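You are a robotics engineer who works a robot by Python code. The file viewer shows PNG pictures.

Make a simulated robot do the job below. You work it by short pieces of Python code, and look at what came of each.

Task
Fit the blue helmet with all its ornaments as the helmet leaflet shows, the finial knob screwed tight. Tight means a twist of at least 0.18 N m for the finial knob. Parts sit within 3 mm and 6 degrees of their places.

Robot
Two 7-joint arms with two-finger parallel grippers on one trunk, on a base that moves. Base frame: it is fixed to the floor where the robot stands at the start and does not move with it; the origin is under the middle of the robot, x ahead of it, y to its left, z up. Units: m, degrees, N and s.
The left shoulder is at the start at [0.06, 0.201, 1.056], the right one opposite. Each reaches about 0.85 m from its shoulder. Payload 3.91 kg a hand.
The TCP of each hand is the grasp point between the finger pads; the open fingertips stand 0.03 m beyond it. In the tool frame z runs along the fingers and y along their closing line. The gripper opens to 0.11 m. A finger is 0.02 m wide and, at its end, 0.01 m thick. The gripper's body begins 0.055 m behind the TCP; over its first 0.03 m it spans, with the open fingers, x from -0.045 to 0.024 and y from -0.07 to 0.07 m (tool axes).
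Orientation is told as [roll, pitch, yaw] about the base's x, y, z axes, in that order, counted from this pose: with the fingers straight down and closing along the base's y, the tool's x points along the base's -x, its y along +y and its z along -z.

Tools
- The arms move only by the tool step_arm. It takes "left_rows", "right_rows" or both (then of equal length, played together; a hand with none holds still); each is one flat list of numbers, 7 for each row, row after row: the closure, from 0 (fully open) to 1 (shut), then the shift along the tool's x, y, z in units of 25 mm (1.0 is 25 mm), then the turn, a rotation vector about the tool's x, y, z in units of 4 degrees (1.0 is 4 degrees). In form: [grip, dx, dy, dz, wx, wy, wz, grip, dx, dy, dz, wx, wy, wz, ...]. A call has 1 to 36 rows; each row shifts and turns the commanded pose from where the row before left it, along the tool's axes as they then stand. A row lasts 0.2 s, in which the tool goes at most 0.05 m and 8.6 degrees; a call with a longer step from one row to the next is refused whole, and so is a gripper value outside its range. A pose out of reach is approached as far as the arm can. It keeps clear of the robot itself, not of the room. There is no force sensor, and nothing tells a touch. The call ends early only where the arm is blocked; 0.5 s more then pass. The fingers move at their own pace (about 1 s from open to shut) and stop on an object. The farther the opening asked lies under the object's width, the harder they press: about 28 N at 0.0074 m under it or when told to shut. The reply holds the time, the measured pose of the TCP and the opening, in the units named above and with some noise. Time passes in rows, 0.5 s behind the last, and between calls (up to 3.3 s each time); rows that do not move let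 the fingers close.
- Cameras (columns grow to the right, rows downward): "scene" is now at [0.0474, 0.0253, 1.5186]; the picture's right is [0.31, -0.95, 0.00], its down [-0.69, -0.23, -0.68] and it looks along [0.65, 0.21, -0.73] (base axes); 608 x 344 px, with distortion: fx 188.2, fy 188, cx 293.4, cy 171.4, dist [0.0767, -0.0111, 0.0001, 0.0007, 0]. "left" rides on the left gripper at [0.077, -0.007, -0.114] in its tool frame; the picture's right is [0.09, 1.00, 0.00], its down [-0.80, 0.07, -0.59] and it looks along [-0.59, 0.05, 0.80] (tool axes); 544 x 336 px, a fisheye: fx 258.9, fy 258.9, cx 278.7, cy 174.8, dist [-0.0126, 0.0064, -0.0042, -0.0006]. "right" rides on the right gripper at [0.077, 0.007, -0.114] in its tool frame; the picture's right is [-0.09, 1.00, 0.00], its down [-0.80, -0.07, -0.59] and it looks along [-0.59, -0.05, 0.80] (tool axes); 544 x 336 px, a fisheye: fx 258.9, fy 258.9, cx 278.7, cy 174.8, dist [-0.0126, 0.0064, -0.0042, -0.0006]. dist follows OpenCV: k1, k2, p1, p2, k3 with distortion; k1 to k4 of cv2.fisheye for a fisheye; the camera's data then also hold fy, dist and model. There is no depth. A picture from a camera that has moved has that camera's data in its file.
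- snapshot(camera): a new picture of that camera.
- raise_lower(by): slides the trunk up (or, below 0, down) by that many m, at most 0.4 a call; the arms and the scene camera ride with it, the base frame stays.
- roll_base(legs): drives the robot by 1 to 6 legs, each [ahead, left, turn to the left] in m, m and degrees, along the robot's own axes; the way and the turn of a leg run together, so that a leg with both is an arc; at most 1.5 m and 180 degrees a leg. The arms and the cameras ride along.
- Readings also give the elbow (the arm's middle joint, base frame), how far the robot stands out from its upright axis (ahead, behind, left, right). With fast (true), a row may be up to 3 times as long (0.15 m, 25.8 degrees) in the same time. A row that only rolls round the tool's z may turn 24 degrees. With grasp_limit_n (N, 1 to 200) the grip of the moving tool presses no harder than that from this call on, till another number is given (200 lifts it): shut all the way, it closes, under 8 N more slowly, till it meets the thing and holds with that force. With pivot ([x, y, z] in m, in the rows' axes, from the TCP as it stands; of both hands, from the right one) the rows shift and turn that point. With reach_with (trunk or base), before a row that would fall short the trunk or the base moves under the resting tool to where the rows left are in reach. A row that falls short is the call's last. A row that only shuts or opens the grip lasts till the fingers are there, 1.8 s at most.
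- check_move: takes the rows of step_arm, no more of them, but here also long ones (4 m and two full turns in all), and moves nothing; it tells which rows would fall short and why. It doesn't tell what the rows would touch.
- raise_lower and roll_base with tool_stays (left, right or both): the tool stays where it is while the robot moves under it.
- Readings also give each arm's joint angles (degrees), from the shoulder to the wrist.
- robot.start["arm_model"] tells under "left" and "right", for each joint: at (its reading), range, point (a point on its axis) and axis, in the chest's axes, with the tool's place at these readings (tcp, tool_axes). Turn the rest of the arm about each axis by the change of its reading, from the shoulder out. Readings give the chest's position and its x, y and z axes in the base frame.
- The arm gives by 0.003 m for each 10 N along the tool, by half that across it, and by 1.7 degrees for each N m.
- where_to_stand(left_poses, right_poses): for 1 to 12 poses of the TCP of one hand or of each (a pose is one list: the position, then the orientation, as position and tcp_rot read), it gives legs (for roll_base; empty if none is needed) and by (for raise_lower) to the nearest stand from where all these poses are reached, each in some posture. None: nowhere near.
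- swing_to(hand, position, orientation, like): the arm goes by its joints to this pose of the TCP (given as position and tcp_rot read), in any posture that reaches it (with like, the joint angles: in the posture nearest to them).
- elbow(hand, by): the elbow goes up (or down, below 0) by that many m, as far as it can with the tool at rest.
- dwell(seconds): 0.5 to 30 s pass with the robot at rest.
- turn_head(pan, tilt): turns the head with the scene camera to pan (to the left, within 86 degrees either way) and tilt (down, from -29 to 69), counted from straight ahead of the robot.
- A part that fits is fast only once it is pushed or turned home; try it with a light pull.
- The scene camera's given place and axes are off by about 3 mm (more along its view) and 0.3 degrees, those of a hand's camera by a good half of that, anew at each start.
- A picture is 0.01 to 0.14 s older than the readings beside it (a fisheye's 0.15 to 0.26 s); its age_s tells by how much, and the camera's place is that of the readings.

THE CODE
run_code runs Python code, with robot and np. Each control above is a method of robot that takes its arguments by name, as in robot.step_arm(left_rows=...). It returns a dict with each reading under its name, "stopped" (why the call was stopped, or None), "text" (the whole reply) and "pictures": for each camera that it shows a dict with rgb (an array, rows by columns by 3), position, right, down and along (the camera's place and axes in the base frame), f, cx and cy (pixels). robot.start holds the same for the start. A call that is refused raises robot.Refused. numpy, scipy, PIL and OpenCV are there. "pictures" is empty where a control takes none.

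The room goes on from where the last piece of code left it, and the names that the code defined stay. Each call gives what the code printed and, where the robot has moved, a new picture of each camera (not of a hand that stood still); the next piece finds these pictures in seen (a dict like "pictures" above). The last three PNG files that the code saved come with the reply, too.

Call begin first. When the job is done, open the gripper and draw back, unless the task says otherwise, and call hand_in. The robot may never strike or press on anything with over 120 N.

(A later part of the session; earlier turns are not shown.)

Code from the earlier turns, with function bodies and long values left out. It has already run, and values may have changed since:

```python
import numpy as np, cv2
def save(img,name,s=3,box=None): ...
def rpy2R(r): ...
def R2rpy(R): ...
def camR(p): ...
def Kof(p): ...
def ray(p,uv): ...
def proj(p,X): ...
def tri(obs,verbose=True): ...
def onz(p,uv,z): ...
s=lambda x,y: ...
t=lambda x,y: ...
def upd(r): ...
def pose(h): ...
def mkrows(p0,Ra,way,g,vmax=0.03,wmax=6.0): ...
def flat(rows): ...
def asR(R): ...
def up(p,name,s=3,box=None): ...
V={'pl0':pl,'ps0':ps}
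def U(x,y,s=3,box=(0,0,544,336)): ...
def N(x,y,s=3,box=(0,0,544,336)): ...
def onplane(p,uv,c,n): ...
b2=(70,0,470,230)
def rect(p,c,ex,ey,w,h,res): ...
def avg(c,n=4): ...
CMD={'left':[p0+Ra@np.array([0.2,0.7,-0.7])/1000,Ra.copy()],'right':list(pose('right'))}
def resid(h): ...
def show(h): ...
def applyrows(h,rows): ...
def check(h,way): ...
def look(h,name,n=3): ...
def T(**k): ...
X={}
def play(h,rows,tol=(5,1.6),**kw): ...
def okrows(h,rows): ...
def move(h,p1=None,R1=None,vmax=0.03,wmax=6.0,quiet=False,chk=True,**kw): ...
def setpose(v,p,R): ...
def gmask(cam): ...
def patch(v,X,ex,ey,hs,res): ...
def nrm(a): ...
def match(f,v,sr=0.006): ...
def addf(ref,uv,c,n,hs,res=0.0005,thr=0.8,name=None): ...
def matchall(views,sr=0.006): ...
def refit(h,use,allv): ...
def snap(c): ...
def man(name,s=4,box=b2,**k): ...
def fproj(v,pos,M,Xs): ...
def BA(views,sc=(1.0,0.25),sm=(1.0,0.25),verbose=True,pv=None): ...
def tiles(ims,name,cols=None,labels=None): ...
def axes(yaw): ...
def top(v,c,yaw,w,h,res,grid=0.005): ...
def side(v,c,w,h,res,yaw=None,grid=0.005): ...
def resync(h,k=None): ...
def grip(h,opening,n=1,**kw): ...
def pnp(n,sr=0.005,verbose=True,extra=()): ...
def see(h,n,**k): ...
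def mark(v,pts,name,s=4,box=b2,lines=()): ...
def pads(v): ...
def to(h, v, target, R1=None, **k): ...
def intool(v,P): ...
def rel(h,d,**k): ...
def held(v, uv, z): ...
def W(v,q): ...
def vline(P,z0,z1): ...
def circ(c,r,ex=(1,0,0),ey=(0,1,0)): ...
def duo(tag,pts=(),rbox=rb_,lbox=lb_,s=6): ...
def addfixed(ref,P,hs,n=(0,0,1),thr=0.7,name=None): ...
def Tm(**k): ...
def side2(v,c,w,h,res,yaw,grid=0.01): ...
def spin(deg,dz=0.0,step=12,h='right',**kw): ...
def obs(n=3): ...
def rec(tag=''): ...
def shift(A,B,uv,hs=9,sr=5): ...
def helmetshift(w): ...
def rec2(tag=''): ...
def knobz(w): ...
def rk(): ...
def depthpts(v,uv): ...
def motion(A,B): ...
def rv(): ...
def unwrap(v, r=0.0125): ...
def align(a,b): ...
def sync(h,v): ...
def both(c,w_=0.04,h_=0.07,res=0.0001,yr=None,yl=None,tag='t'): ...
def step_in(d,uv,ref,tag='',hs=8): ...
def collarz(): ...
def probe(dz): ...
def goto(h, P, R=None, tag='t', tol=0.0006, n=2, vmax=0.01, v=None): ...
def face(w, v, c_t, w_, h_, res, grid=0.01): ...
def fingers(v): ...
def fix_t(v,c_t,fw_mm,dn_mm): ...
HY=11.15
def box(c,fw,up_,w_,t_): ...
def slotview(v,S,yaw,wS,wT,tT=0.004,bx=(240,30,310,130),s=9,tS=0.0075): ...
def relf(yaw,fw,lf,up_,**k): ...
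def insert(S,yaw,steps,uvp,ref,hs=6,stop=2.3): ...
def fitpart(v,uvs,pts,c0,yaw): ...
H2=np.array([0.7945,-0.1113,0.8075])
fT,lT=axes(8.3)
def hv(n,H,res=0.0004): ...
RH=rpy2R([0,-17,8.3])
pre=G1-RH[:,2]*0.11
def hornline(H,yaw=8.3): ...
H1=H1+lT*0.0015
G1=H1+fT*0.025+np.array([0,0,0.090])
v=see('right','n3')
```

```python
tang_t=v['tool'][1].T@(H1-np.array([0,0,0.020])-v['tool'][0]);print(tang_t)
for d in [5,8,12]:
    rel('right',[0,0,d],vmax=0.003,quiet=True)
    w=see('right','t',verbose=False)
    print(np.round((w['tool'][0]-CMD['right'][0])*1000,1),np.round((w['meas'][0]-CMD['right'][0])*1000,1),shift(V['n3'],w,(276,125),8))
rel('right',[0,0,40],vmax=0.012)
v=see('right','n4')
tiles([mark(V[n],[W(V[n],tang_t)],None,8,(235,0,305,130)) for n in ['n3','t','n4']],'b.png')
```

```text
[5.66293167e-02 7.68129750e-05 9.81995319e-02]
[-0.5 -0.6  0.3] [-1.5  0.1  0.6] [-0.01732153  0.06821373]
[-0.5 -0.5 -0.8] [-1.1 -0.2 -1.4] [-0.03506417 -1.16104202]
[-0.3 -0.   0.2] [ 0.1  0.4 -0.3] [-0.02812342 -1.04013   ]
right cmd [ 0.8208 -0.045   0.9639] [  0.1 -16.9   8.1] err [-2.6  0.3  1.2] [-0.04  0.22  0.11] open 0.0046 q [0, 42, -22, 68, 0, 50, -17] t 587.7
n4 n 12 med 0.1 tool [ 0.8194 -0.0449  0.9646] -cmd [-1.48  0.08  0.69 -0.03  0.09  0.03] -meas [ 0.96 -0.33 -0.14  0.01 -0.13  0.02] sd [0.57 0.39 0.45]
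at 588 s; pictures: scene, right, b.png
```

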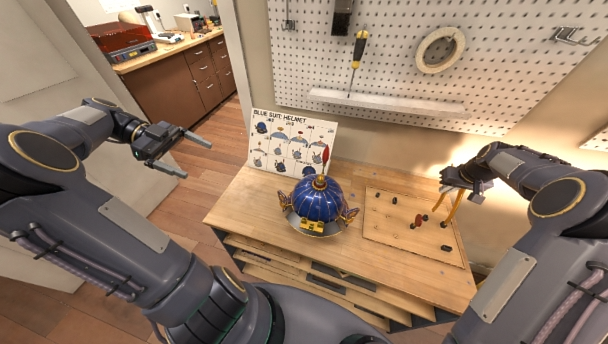

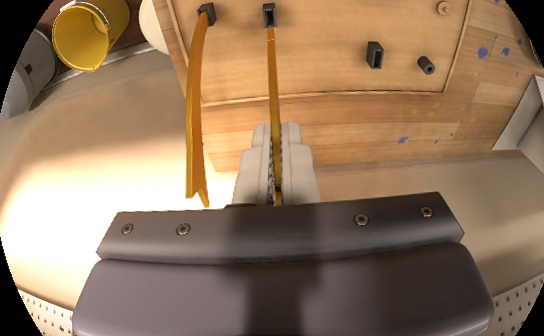

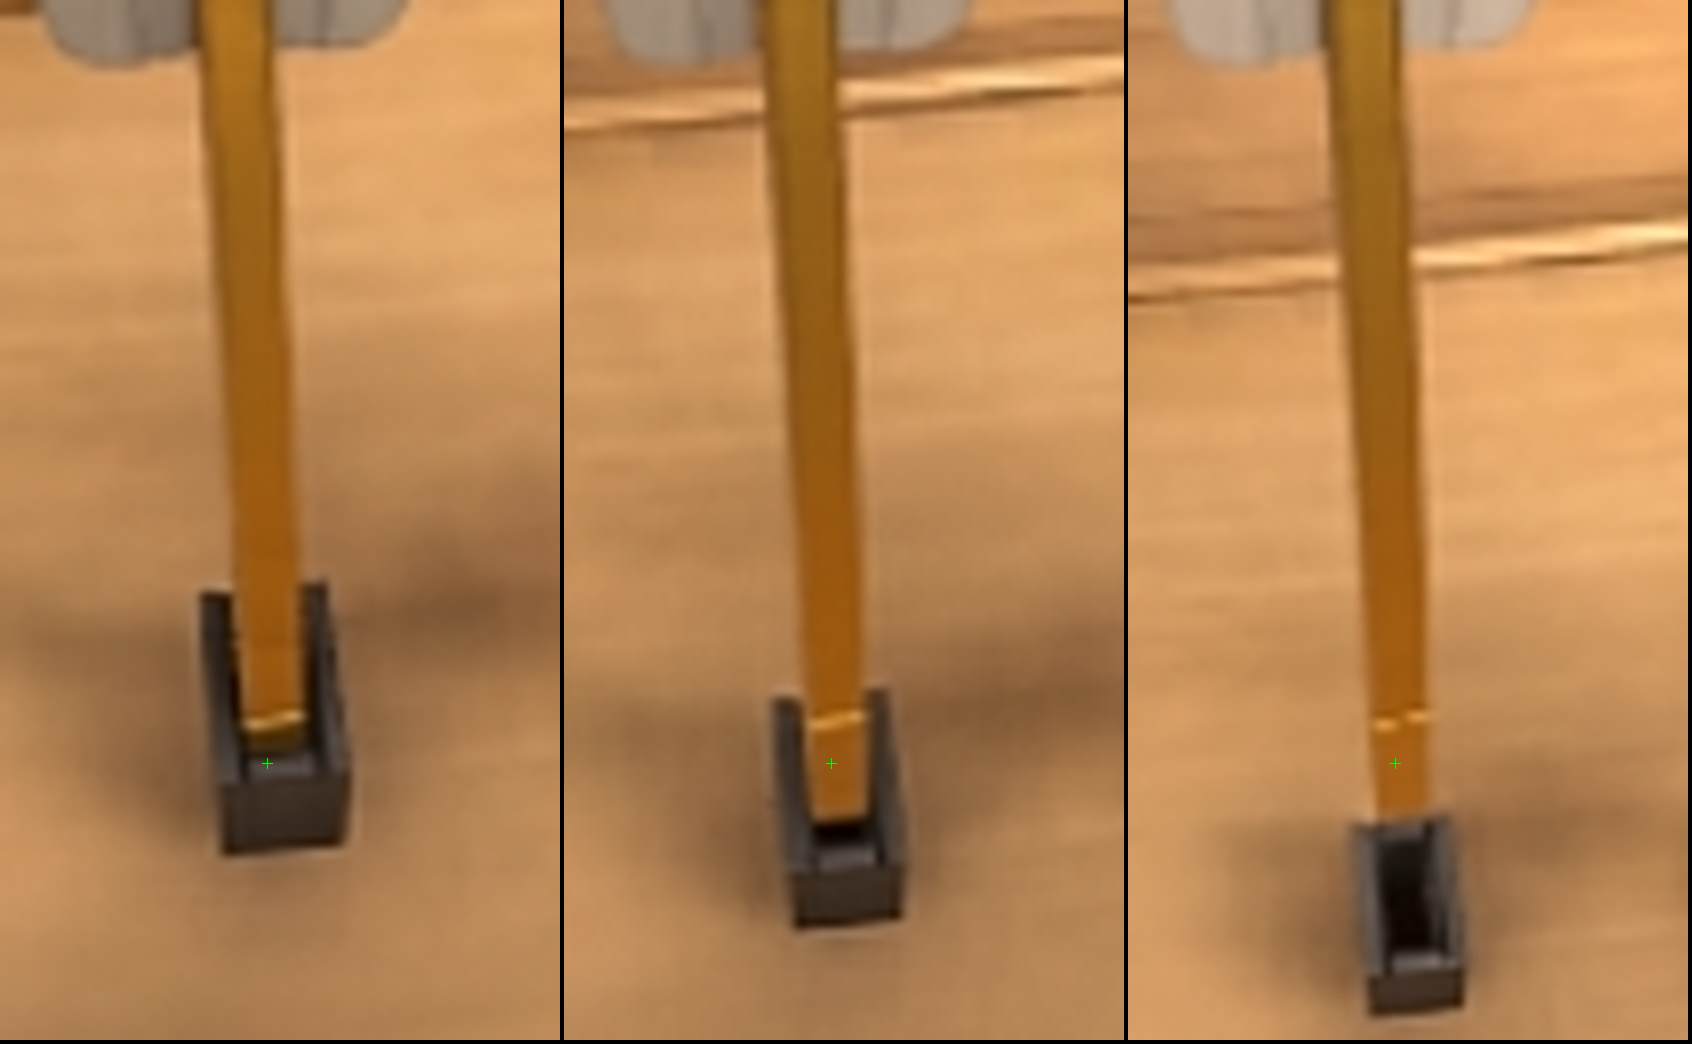

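```python
move('right',np.array([0.78,-0.04,1.12]),RH,vmax=0.025,quiet=True)
move('right',np.array([0.55,0.15,1.15]),[0,-17,12],vmax=0.03,quiet=True)
move('right',np.array([0.46,0.385,1.15]),[0,-17,14],vmax=0.03)
move('left',np.array([0.42,0.52,1.10]),None,vmax=0.03)
v=see('right','n5');w=see('left','n5l')
im=face(w,v,tang_t,0.06,0.08,0.0001)
im2=face(w,v,fix_t(v,tang_t,40,-85),0.16,0.2,0.00025)
tiles([im,im2],'b.png')
```

```text
right cmd [0.46  0.385 1.15 ] [ -0. -17.  14.] err [-1.9 -0.   2.4] [-0.12  0.07  0.17] open 0.0046 q [-64, 29, -2, 86, -23, 75, 61] t 595.4
left cmd [0.42 0.52 1.1 ] [  0. -65. -76.] err [-2.1 -1.7  2.5] [-0.19 -0.05 -0.1 ] open 0.11 q [60, 1, 22, 114, 37, 92, -132] t 597.0
n5 n 11 med 0.11 tool [0.458  0.386  1.1521] -cmd [-1.99  1.01  2.07 -0.11  0.03  0.23] -meas [ 0.01  0.91 -0.33  0.1  -0.02  0.09] sd [0.4  0.55 0.44]
n5l n 1 med 0.1 tool [0.4188 0.5183 1.1013] -cmd [-1.17 -1.75  1.31 -0.1   0.08 -0.16] -meas [ 0.23  0.25 -0.99  0.    0.06 -0.07] sd [0.65 0.68 0.95]
at 598 s; pictures: scene, right, left, b.png
```

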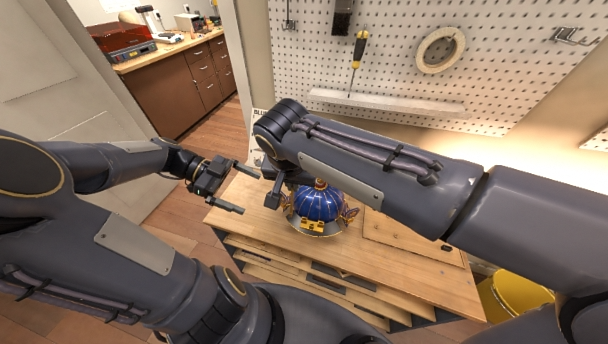

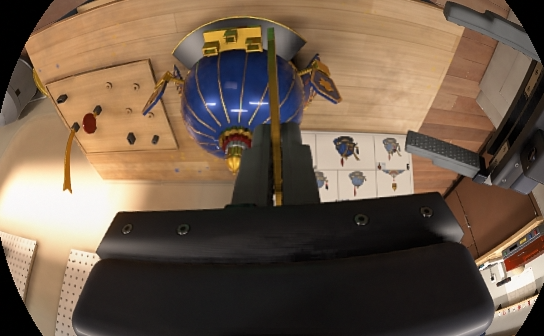

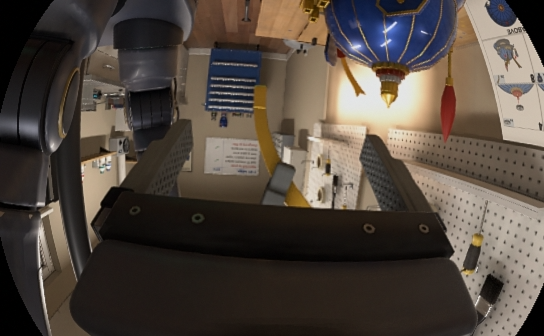

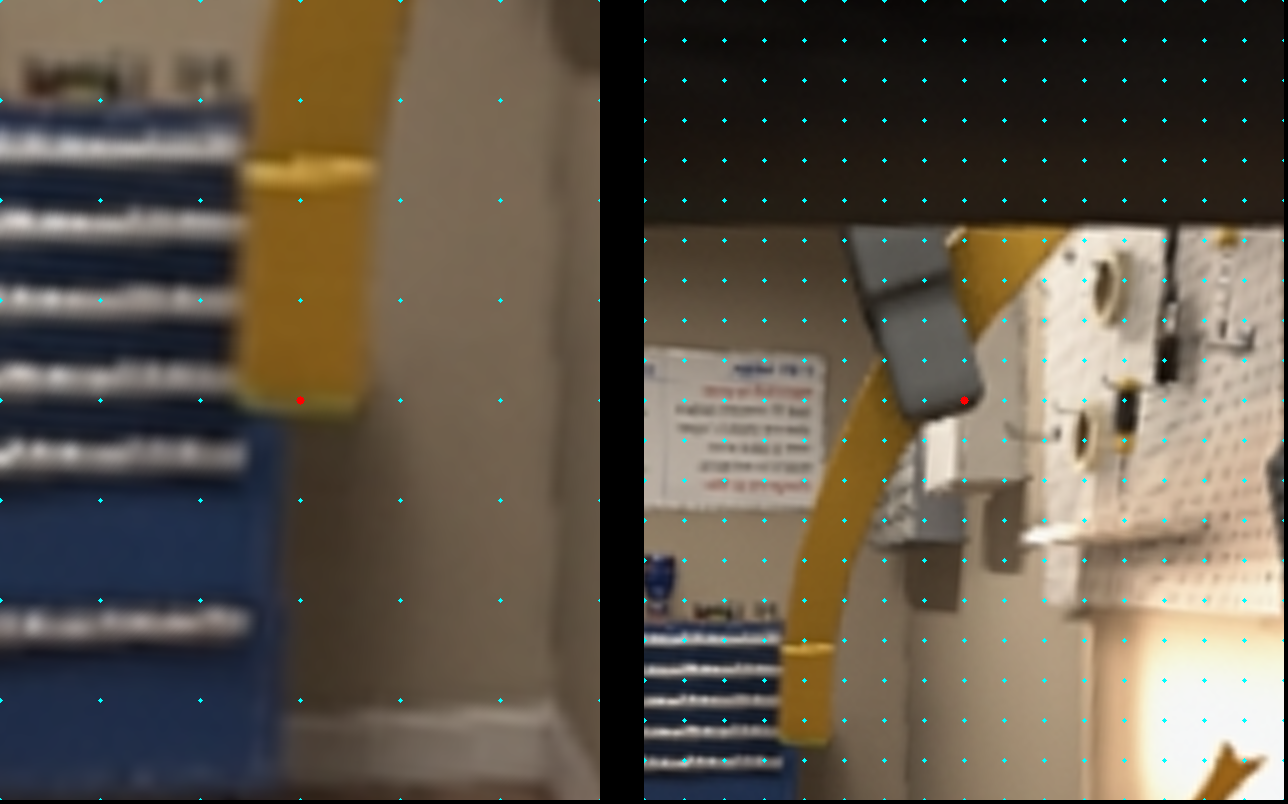

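```python
tang_t=fix_t(v,tang_t,0.2,0.6)+np.array([0,-0.0005,0])
move('left',np.array([0.42,0.68,1.16]),None,vmax=0.04,quiet=True)
SHR=np.array([*X['sHR'][:2],0.9203]);SHL=np.array([*X['sHL'][:2],0.9203]);print(SHR,SHL,X['sC'],X['sHR'],X['sHL'])
YR=HY-90
R=rpy2R([0,-19,YR])
P=SHR+np.array([0,0,0.06])-R@tang_t;print(P)
check('right',[(np.array([0.47,0.32,1.16]),rpy2R([0,-19,-30])),(P+np.array([0,0,0.06]),R),(P,R),(P-np.array([0,0,0.09]),R)])
```

```text
[0.51486108 0.30797984 0.9203    ] [0.50435631 0.36470039 0.9203    ] [0.49528878 0.33382738 0.92000741] [0.51486108 0.30797984 0.92050336] [0.50435631 0.36470039 0.92025696]
[0.5194053  0.28711267 1.09217862]
every row is in reach
at 599 s; pictures: scene, left
```

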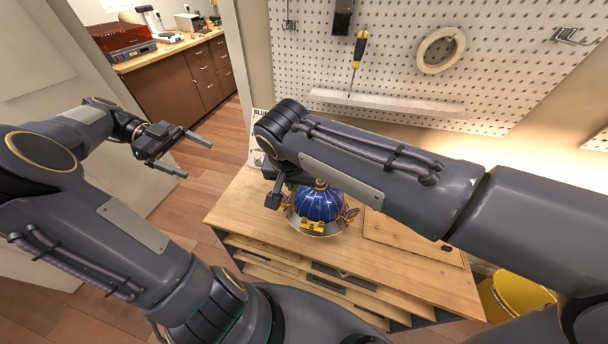

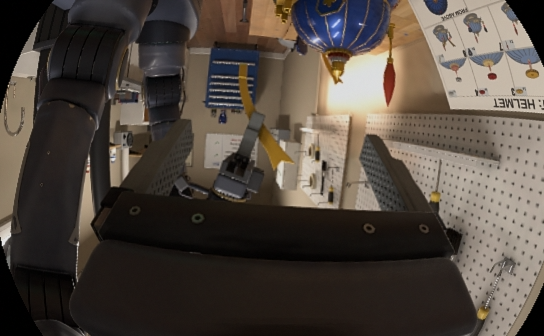

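```python
move('right',np.array([0.47,0.32,1.16]),[0,-19,-30],vmax=0.03,quiet=True)
move('right',P+np.array([0,0,0.06]),R,vmax=0.025,quiet=True)
move('right',P,R,vmax=0.015)
v=see('right','n6')
up(v,'a.png',4,b2)
tiles(slotview(v,SHR,YR,0.0155,0.013,0.005,bx=(235,0,305,70),s=12),'b.png')
```

```text
right cmd [0.5194 0.2871 1.0922] [  0.  -19.  -78.9] err [-0.9  0.6  0.5] [-0.14  0.17  0.18] open 0.0046 q [-64, 36, -24, 86, -15, 87, 132] t 605.0
n6 n 9 med 0.1 tool [0.519  0.2871 1.0928] -cmd [-0.43  0.    0.64 -0.17  0.12  0.13] -meas [ 0.38 -0.48 -0.38 -0.04 -0.05 -0.06] sd [0.47 0.51 0.49]
tang-socket fw,left,up [ 0.2  -0.76 60.59]
at 605 s; pictures: scene, right, a.png, b.png
```

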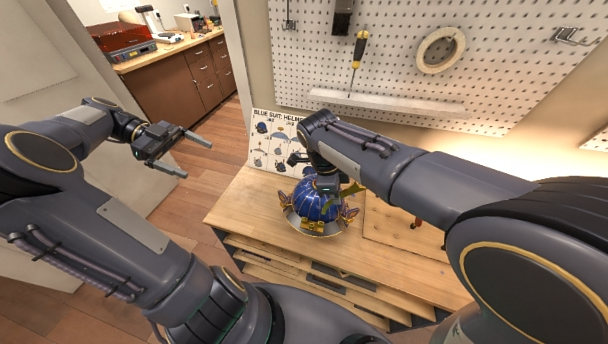

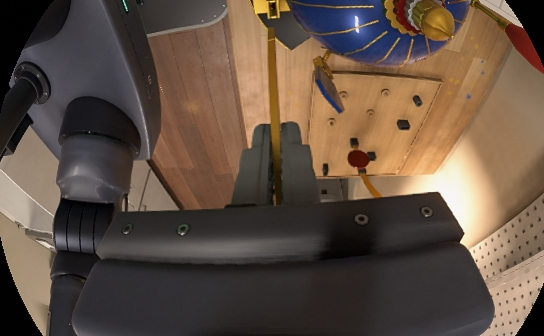

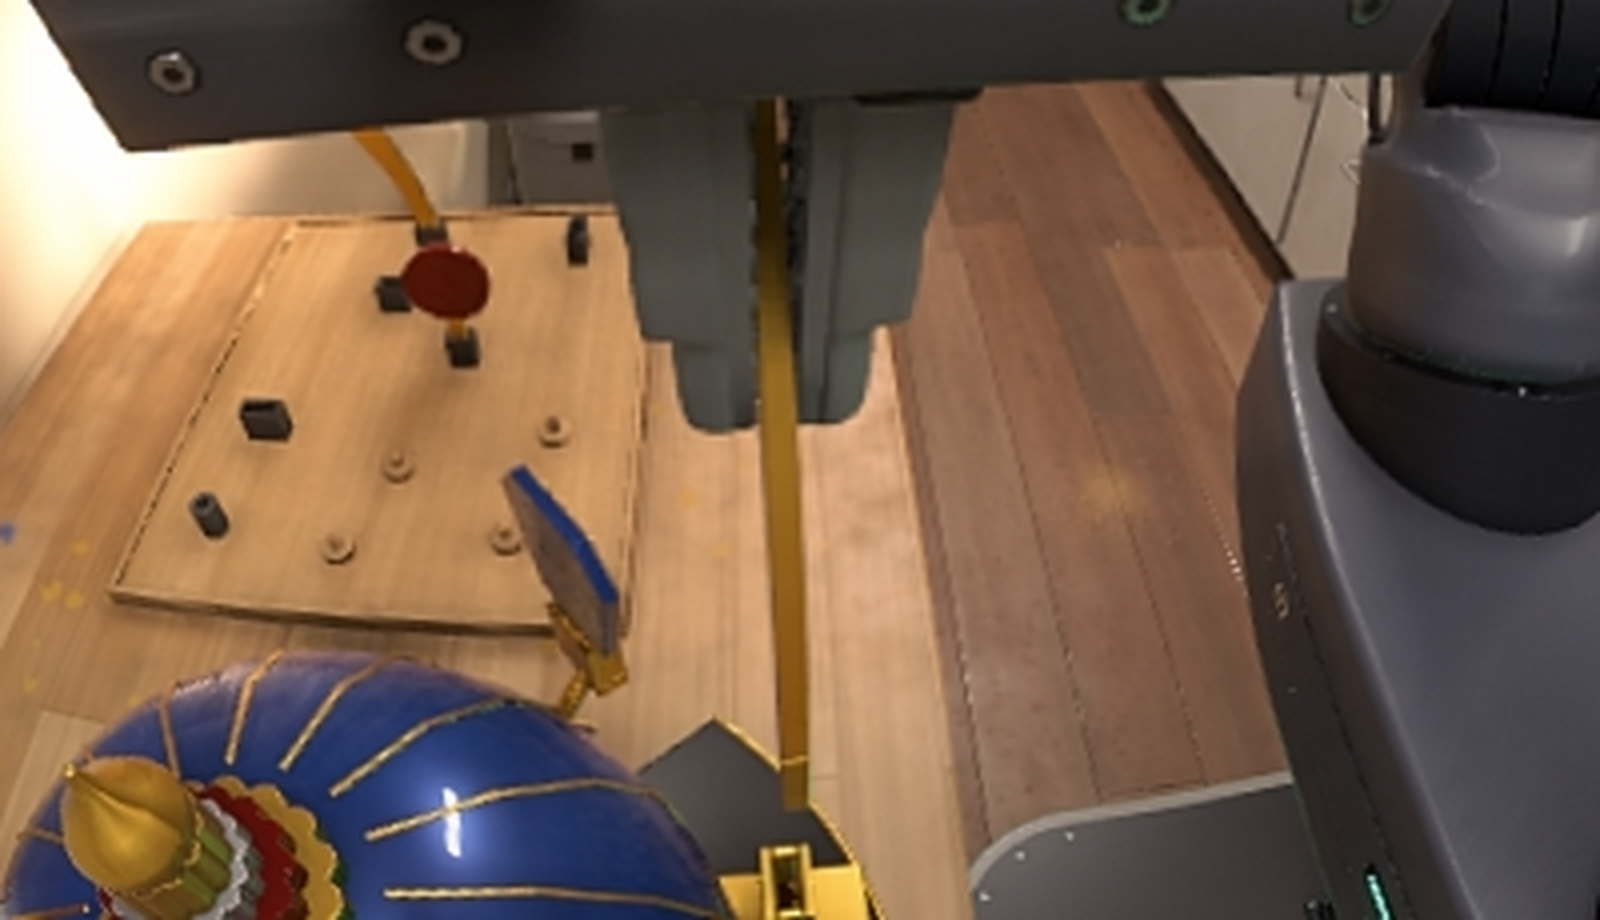

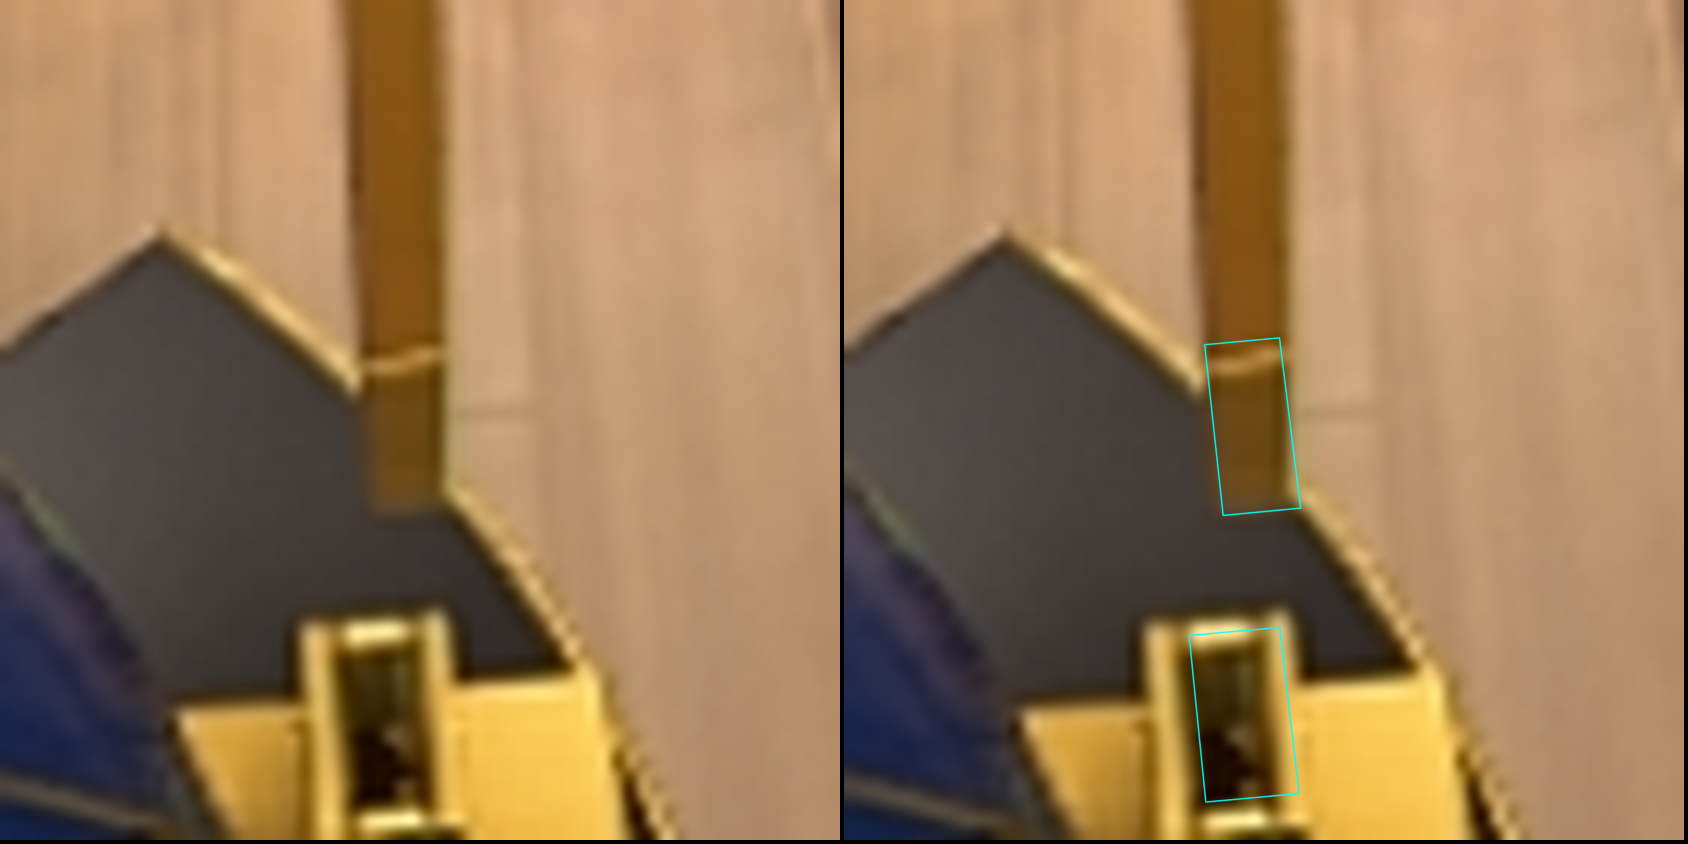

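```python
f_,l_=axes(YR)
SHR2=SHR+l_*0.0012-f_*0.0013
tang_t=tang_t+np.array([0,0.0003,0])
sync('right',v)
P=SHR2+np.array([0,0,0.014])-CMD['right'][1]@tang_t
v=goto('right',P,tag='n7',v=v,n=0)
tiles(slotview(v,SHR2,YR,0.0155,0.013,0.005,bx=(235,0,305,70),s=12),'b.png')
```

```text
n7 n 4 med 0.07 tool [0.5202 0.2883 1.0463] -cmd [-0.15 -0.66  0.07  0.04  0.02  0.04] -meas [ 0.06  0.36  0.   -0.   -0.03 -0.02] sd [0.52 0.53 0.5 ]
tang-socket fw,left,up [ 0.54 -0.32 14.09]
at 607 s; pictures: scene, right, b.png
```

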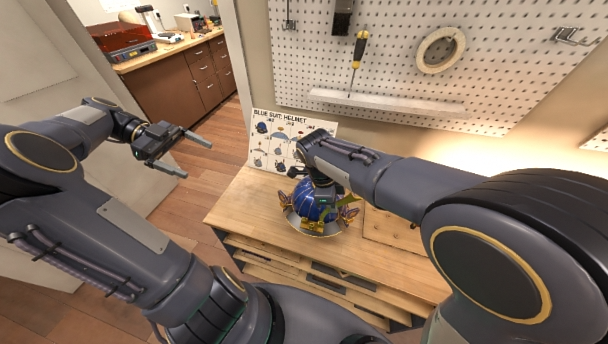

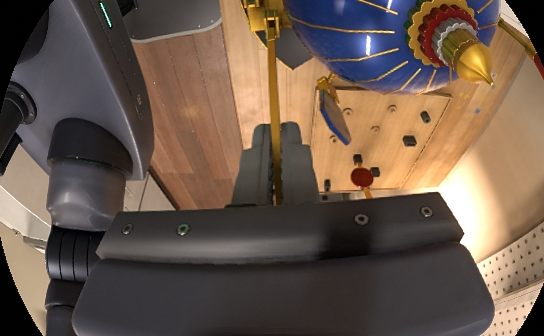

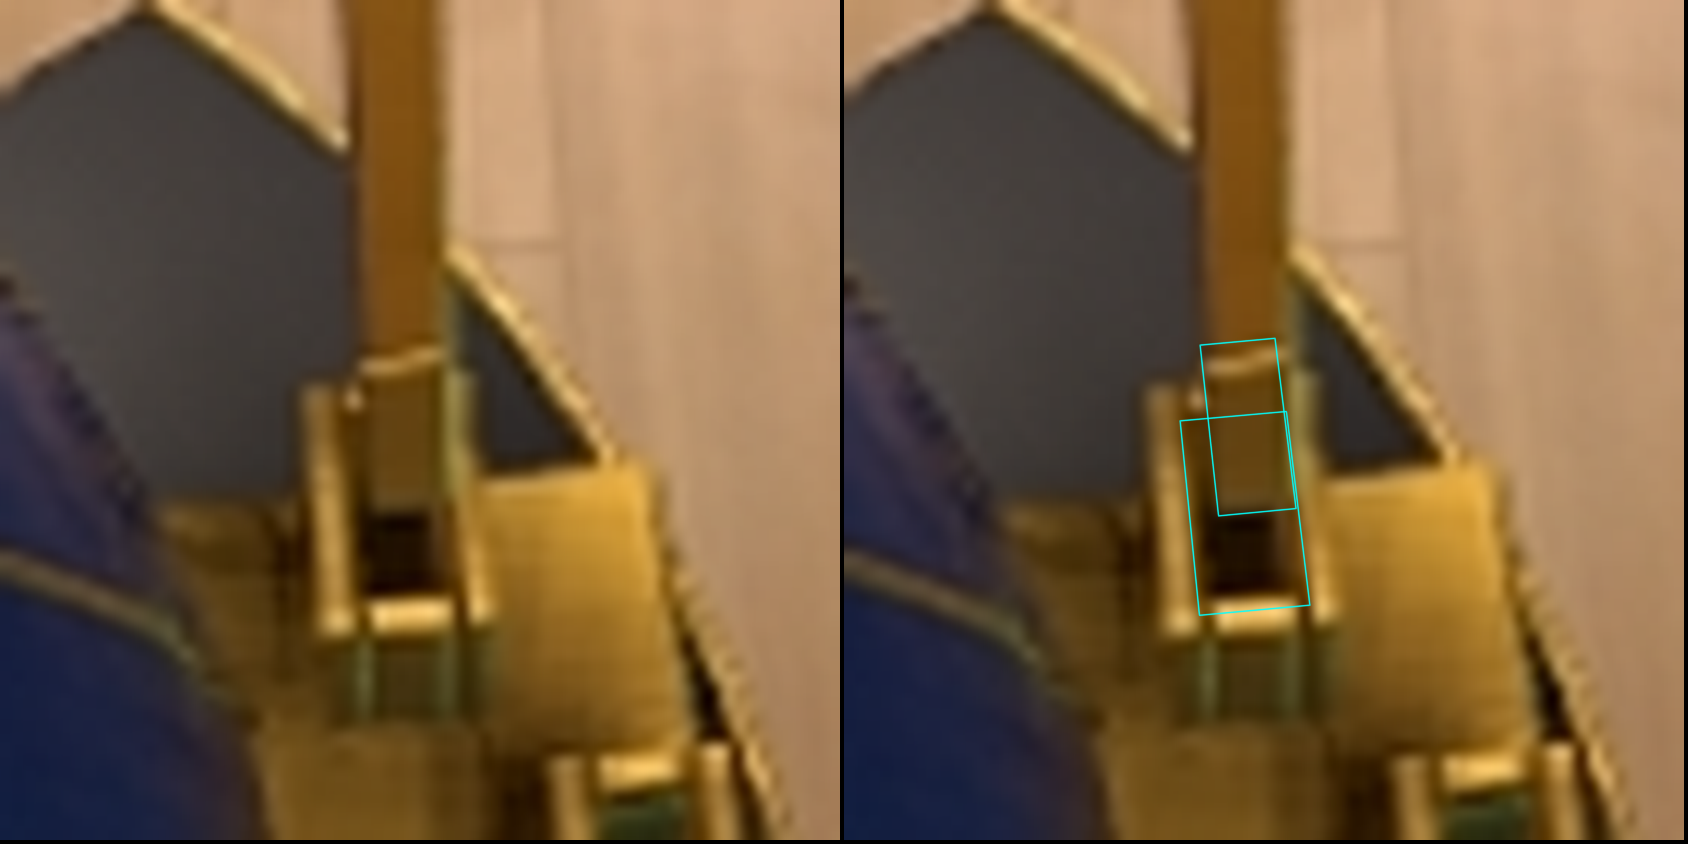

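```python
SHR2=SHR2+f_*0.0006
sync('right',v)
relf(YR,0.0,0.4,-11.5,vmax=0.005)
v=see('right','n8')
tiles(slotview(v,SHR2,YR,0.0155,0.013,0.005,bx=(235,0,305,70),s=12),'b.png')
```

```text
right cmd [0.5206 0.2883 1.0348] [ -0.2 -19.1 -78.6] err [-0.2  0.7 -1.2] [0.   0.03 0.02] open 0.0046 q [-62, 40, -23, 92, -15, 77, 134] t 608.1
n8 n 3 med 0.07 tool [0.5208 0.2887 1.0343] -cmd [ 0.24  0.38 -0.47  0.02 -0.    0.06] -meas [-0.01  0.02  0.34  0.02 -0.03  0.04] sd [0.52 0.5  0.54]
tang-socket fw,left,up [-0.43  0.38  2.13]
at 609 s; pictures: scene, right, b.png
```

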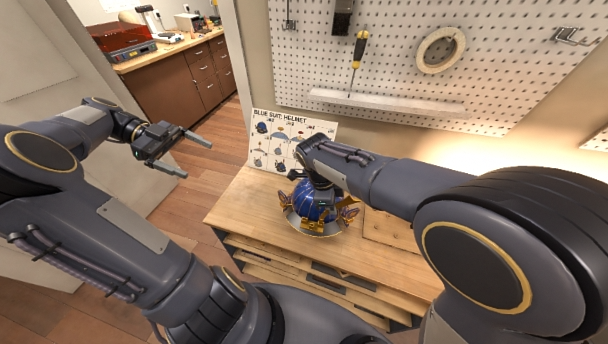

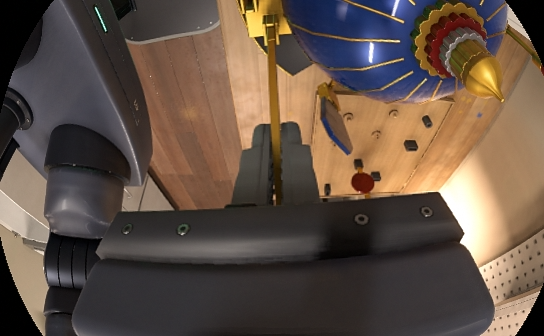

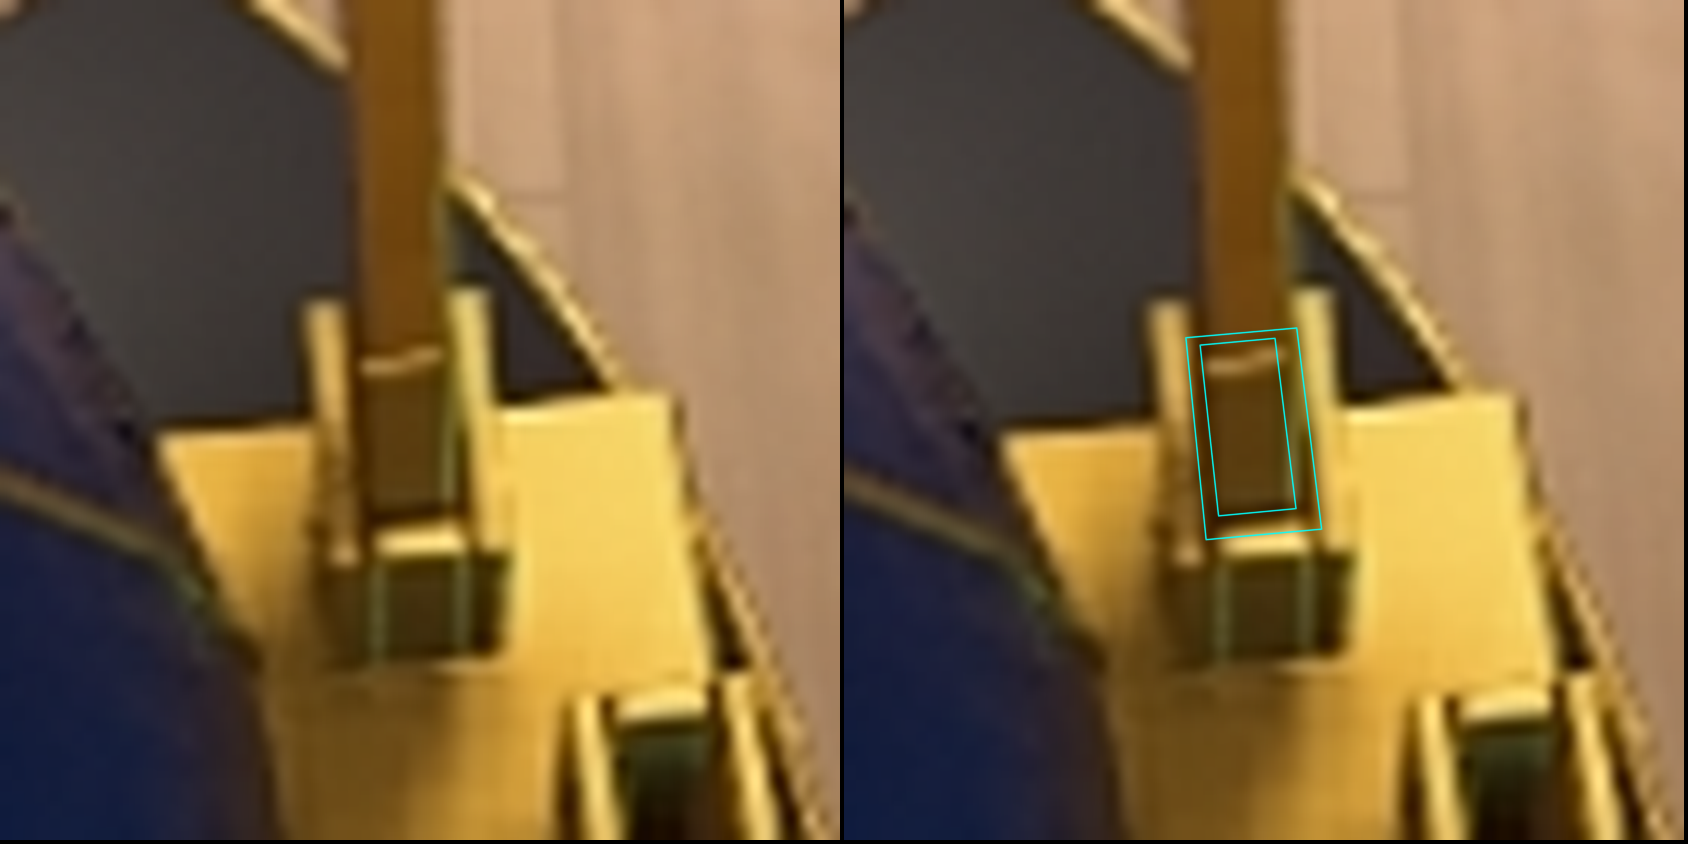

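```python
v=insert(SHR2,YR,[(0.7,-0.1,-0.5),(0,0,-4),(0,0,-7),(0,0,-6),(0,0,-3),(0,0,-2),(0,0,-2),(0,0,-1.5)],(271,40),V['n8'],hs=3)
tiles(slotview(v,SHR2,YR,0.0155,0.013,0.005,bx=(235,0,305,70),s=12),'b.png')
```

```text
depth -2.4 fw,left [-0.3 -0.5] true-cmd [-0.7  0.8  0.4] meas-cmd z 0.4 in-hand px [ 0.02 -0.02]
depth 1.5 fw,left [ 1.  -0.4] true-cmd [-0.3 -0.4  0.4] meas-cmd z 0.6 in-hand px [ 0.08 -0.02]
depth 9.8 fw,left [ 0.6 -0. ] true-cmd [ 0.   0.7 -0.7] meas-cmd z -1.3 in-hand px [-0.12 -0.04]
depth 15.4 fw,left [ 0.3 -0.2] true-cmd [-0.3  0.9 -0.4] meas-cmd z -0.5 in-hand px [-0.04 -0.03]
depth 17.3 fw,left [ 0.9 -0.3] true-cmd [-0.2  0.3  0.7] meas-cmd z 0.9 in-hand px [-0.02 -0.03]
depth 19.7 fw,left [ 1.  -0.3] true-cmd [-0.5  0.1  0.3] meas-cmd z 0.2 in-hand px [ 0.17 -0.  ]
depth 21.4 fw,left [0.5 0.2] true-cmd [0.2 0.6 0.6] meas-cmd z 1.1 in-hand px [0.05 0.07]
depth 23.3 fw,left [ 0.2 -0.9] true-cmd [-1.   0.7  0.2] meas-cmd z 0.3 in-hand px [0.21 0.12]
tang-socket fw,left,up [  0.15  -0.87 -23.31]
at 618 s; pictures: scene, right, b.png
```

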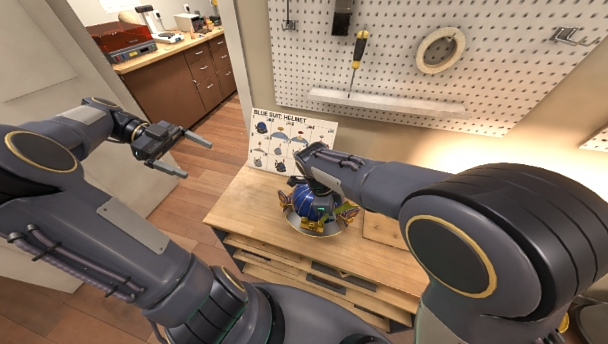

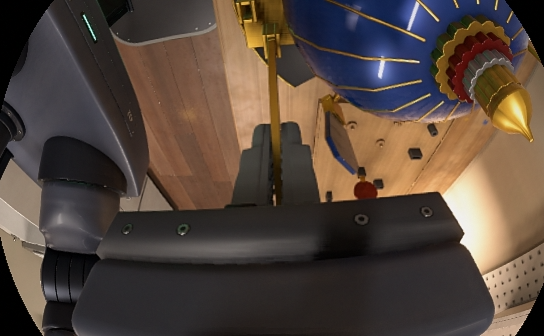

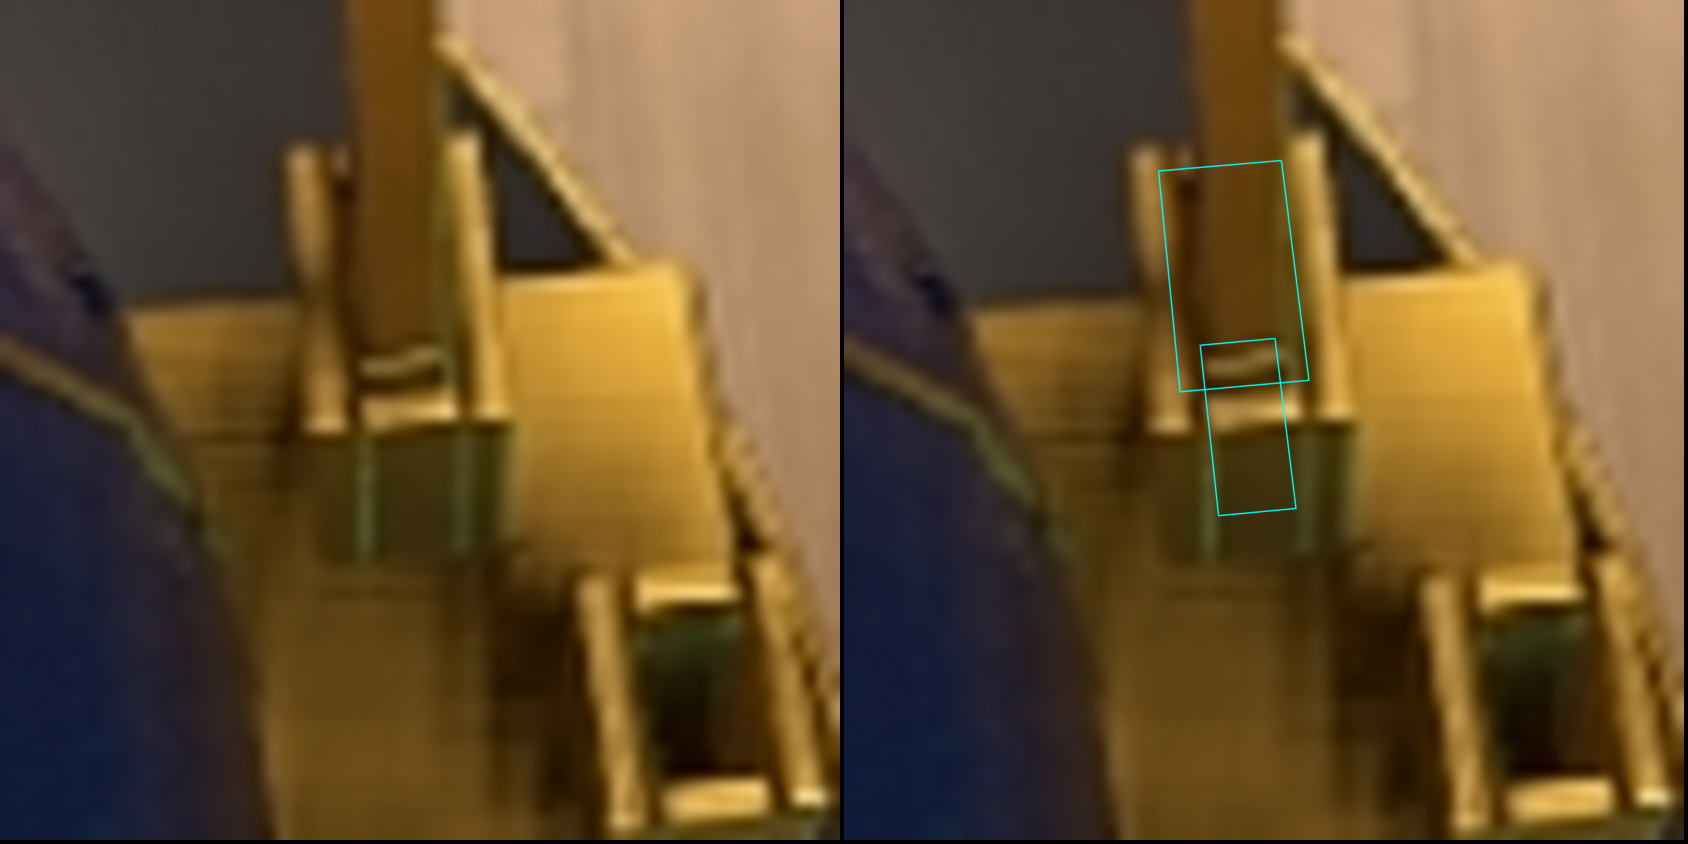

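```python
def bottom(S,yaw,uvs,uvp,n=4,step=1.2):
    A=dict(V['t'])
    for i in range(n):
        relf(yaw,0,0,-step,vmax=0.002,quiet=True,tol=(12,2))
        v=see('right','t',verbose=False);Tg=W(v,tang_t)
        off=(v['tool'][0]-CMD['right'][0])*1000;offm=(v['meas'][0]-CMD['right'][0])*1000
        print('depth',round((S[2]-Tg[2])*1000,1),'true-cmd',np.round(off,1),'meas z',round(offm[2],1),'socket px',np.round(shift(A,v,uvs,5),2),'part px',np.round(shift(A,v,uvp,2),2))
        if (off[2]+offm[2])/2>2.8: break
    return v
v=bottom(SHR2,YR,(264,46),(271,40))
tiles(slotview(v,SHR2,YR,0.0155,0.013,0.005,bx=(235,0,305,70),s=12),'b.png')
```

```text
depth 23.8 true-cmd [-0.9  0.7  0.9] meas z 1.4 socket px [-0.05  0.05] part px [-0.02 -0.01]
depth 23.4 true-cmd [-0.5  0.9  2.5] meas z 2.6 socket px [-0.17  0.12] part px [-0.07 -0.01]
depth 23.8 true-cmd [-0.8  0.7  3.3] meas z 3.8 socket px [-0.23  0.15] part px [-0.07  0.01]
tang-socket fw,left,up [  0.27  -0.94 -23.82]
at 621 s; pictures: scene, b.png
```

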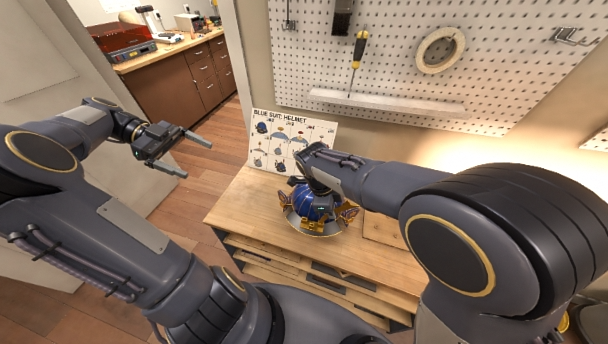

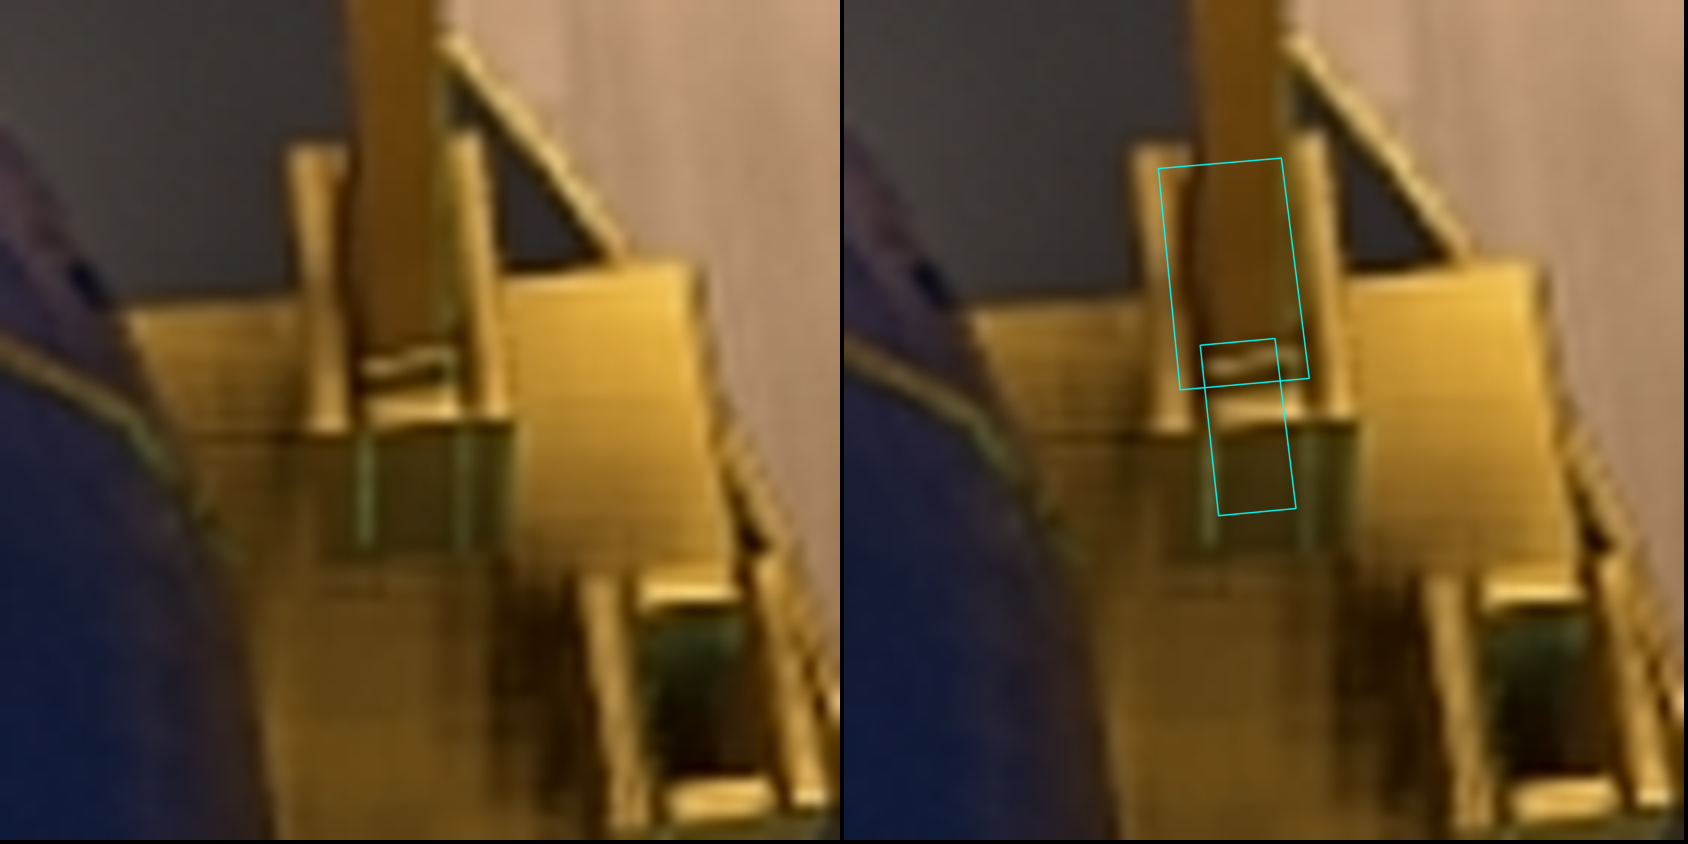

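```python
relf(YR,0,0,2.8,vmax=0.003,quiet=True,tol=(12,2))
V['n9a']=see('right','t',verbose=False)
grip('right',0.026,2)
v=see('right','n9')
Rr=CMD['right'][1]
rel('right',-Rr[:,2]*60,vmax=0.012)
rel('right',-Rr[:,2]*50+np.array([0,0,20]),vmax=0.025)
v=see('right','n10')
tiles([mark(V[n],[],None,5,(220,0,330,210)) for n in ['n9a','n9','n10']],'b.png')
```

```text
right opening 0.0257
n9 n 1 med 0.04 tool [0.5202 0.2882 1.0072] -cmd [-0.34  0.57 -0.85 -0.14 -0.19  0.04] -meas [ 0.25 -0.51  0.75  0.02  0.01 -0.05] sd [0.56 0.58 0.69]
right cmd [0.5169 0.3069 1.0647] [ -0.2 -19.1 -78.6] err [-2.4  0.9  0.1] [-0.15 -0.2   0.09] open 0.0257 q [-64, 41, -23, 86, -14, 83, 134] t 624.4
right cmd [0.5138 0.323  1.1319] [ -0.2 -19.1 -78.6] err [ 0.6  0.8 -0.7] [-0.15 -0.2   0.09] open 0.0257 q [-65, 40, -23, 74, -14, 95, 132] t 625.5
n10 n 10 med 0.1 tool [0.5145 0.3239 1.131 ] -cmd [ 0.72  0.91 -0.91 -0.06 -0.19  0.08] -meas [-0.17 -0.29  0.03  0.09  0.01 -0.01] sd [0.5  0.54 0.51]
at 626 s; pictures: scene, right, b.png
```

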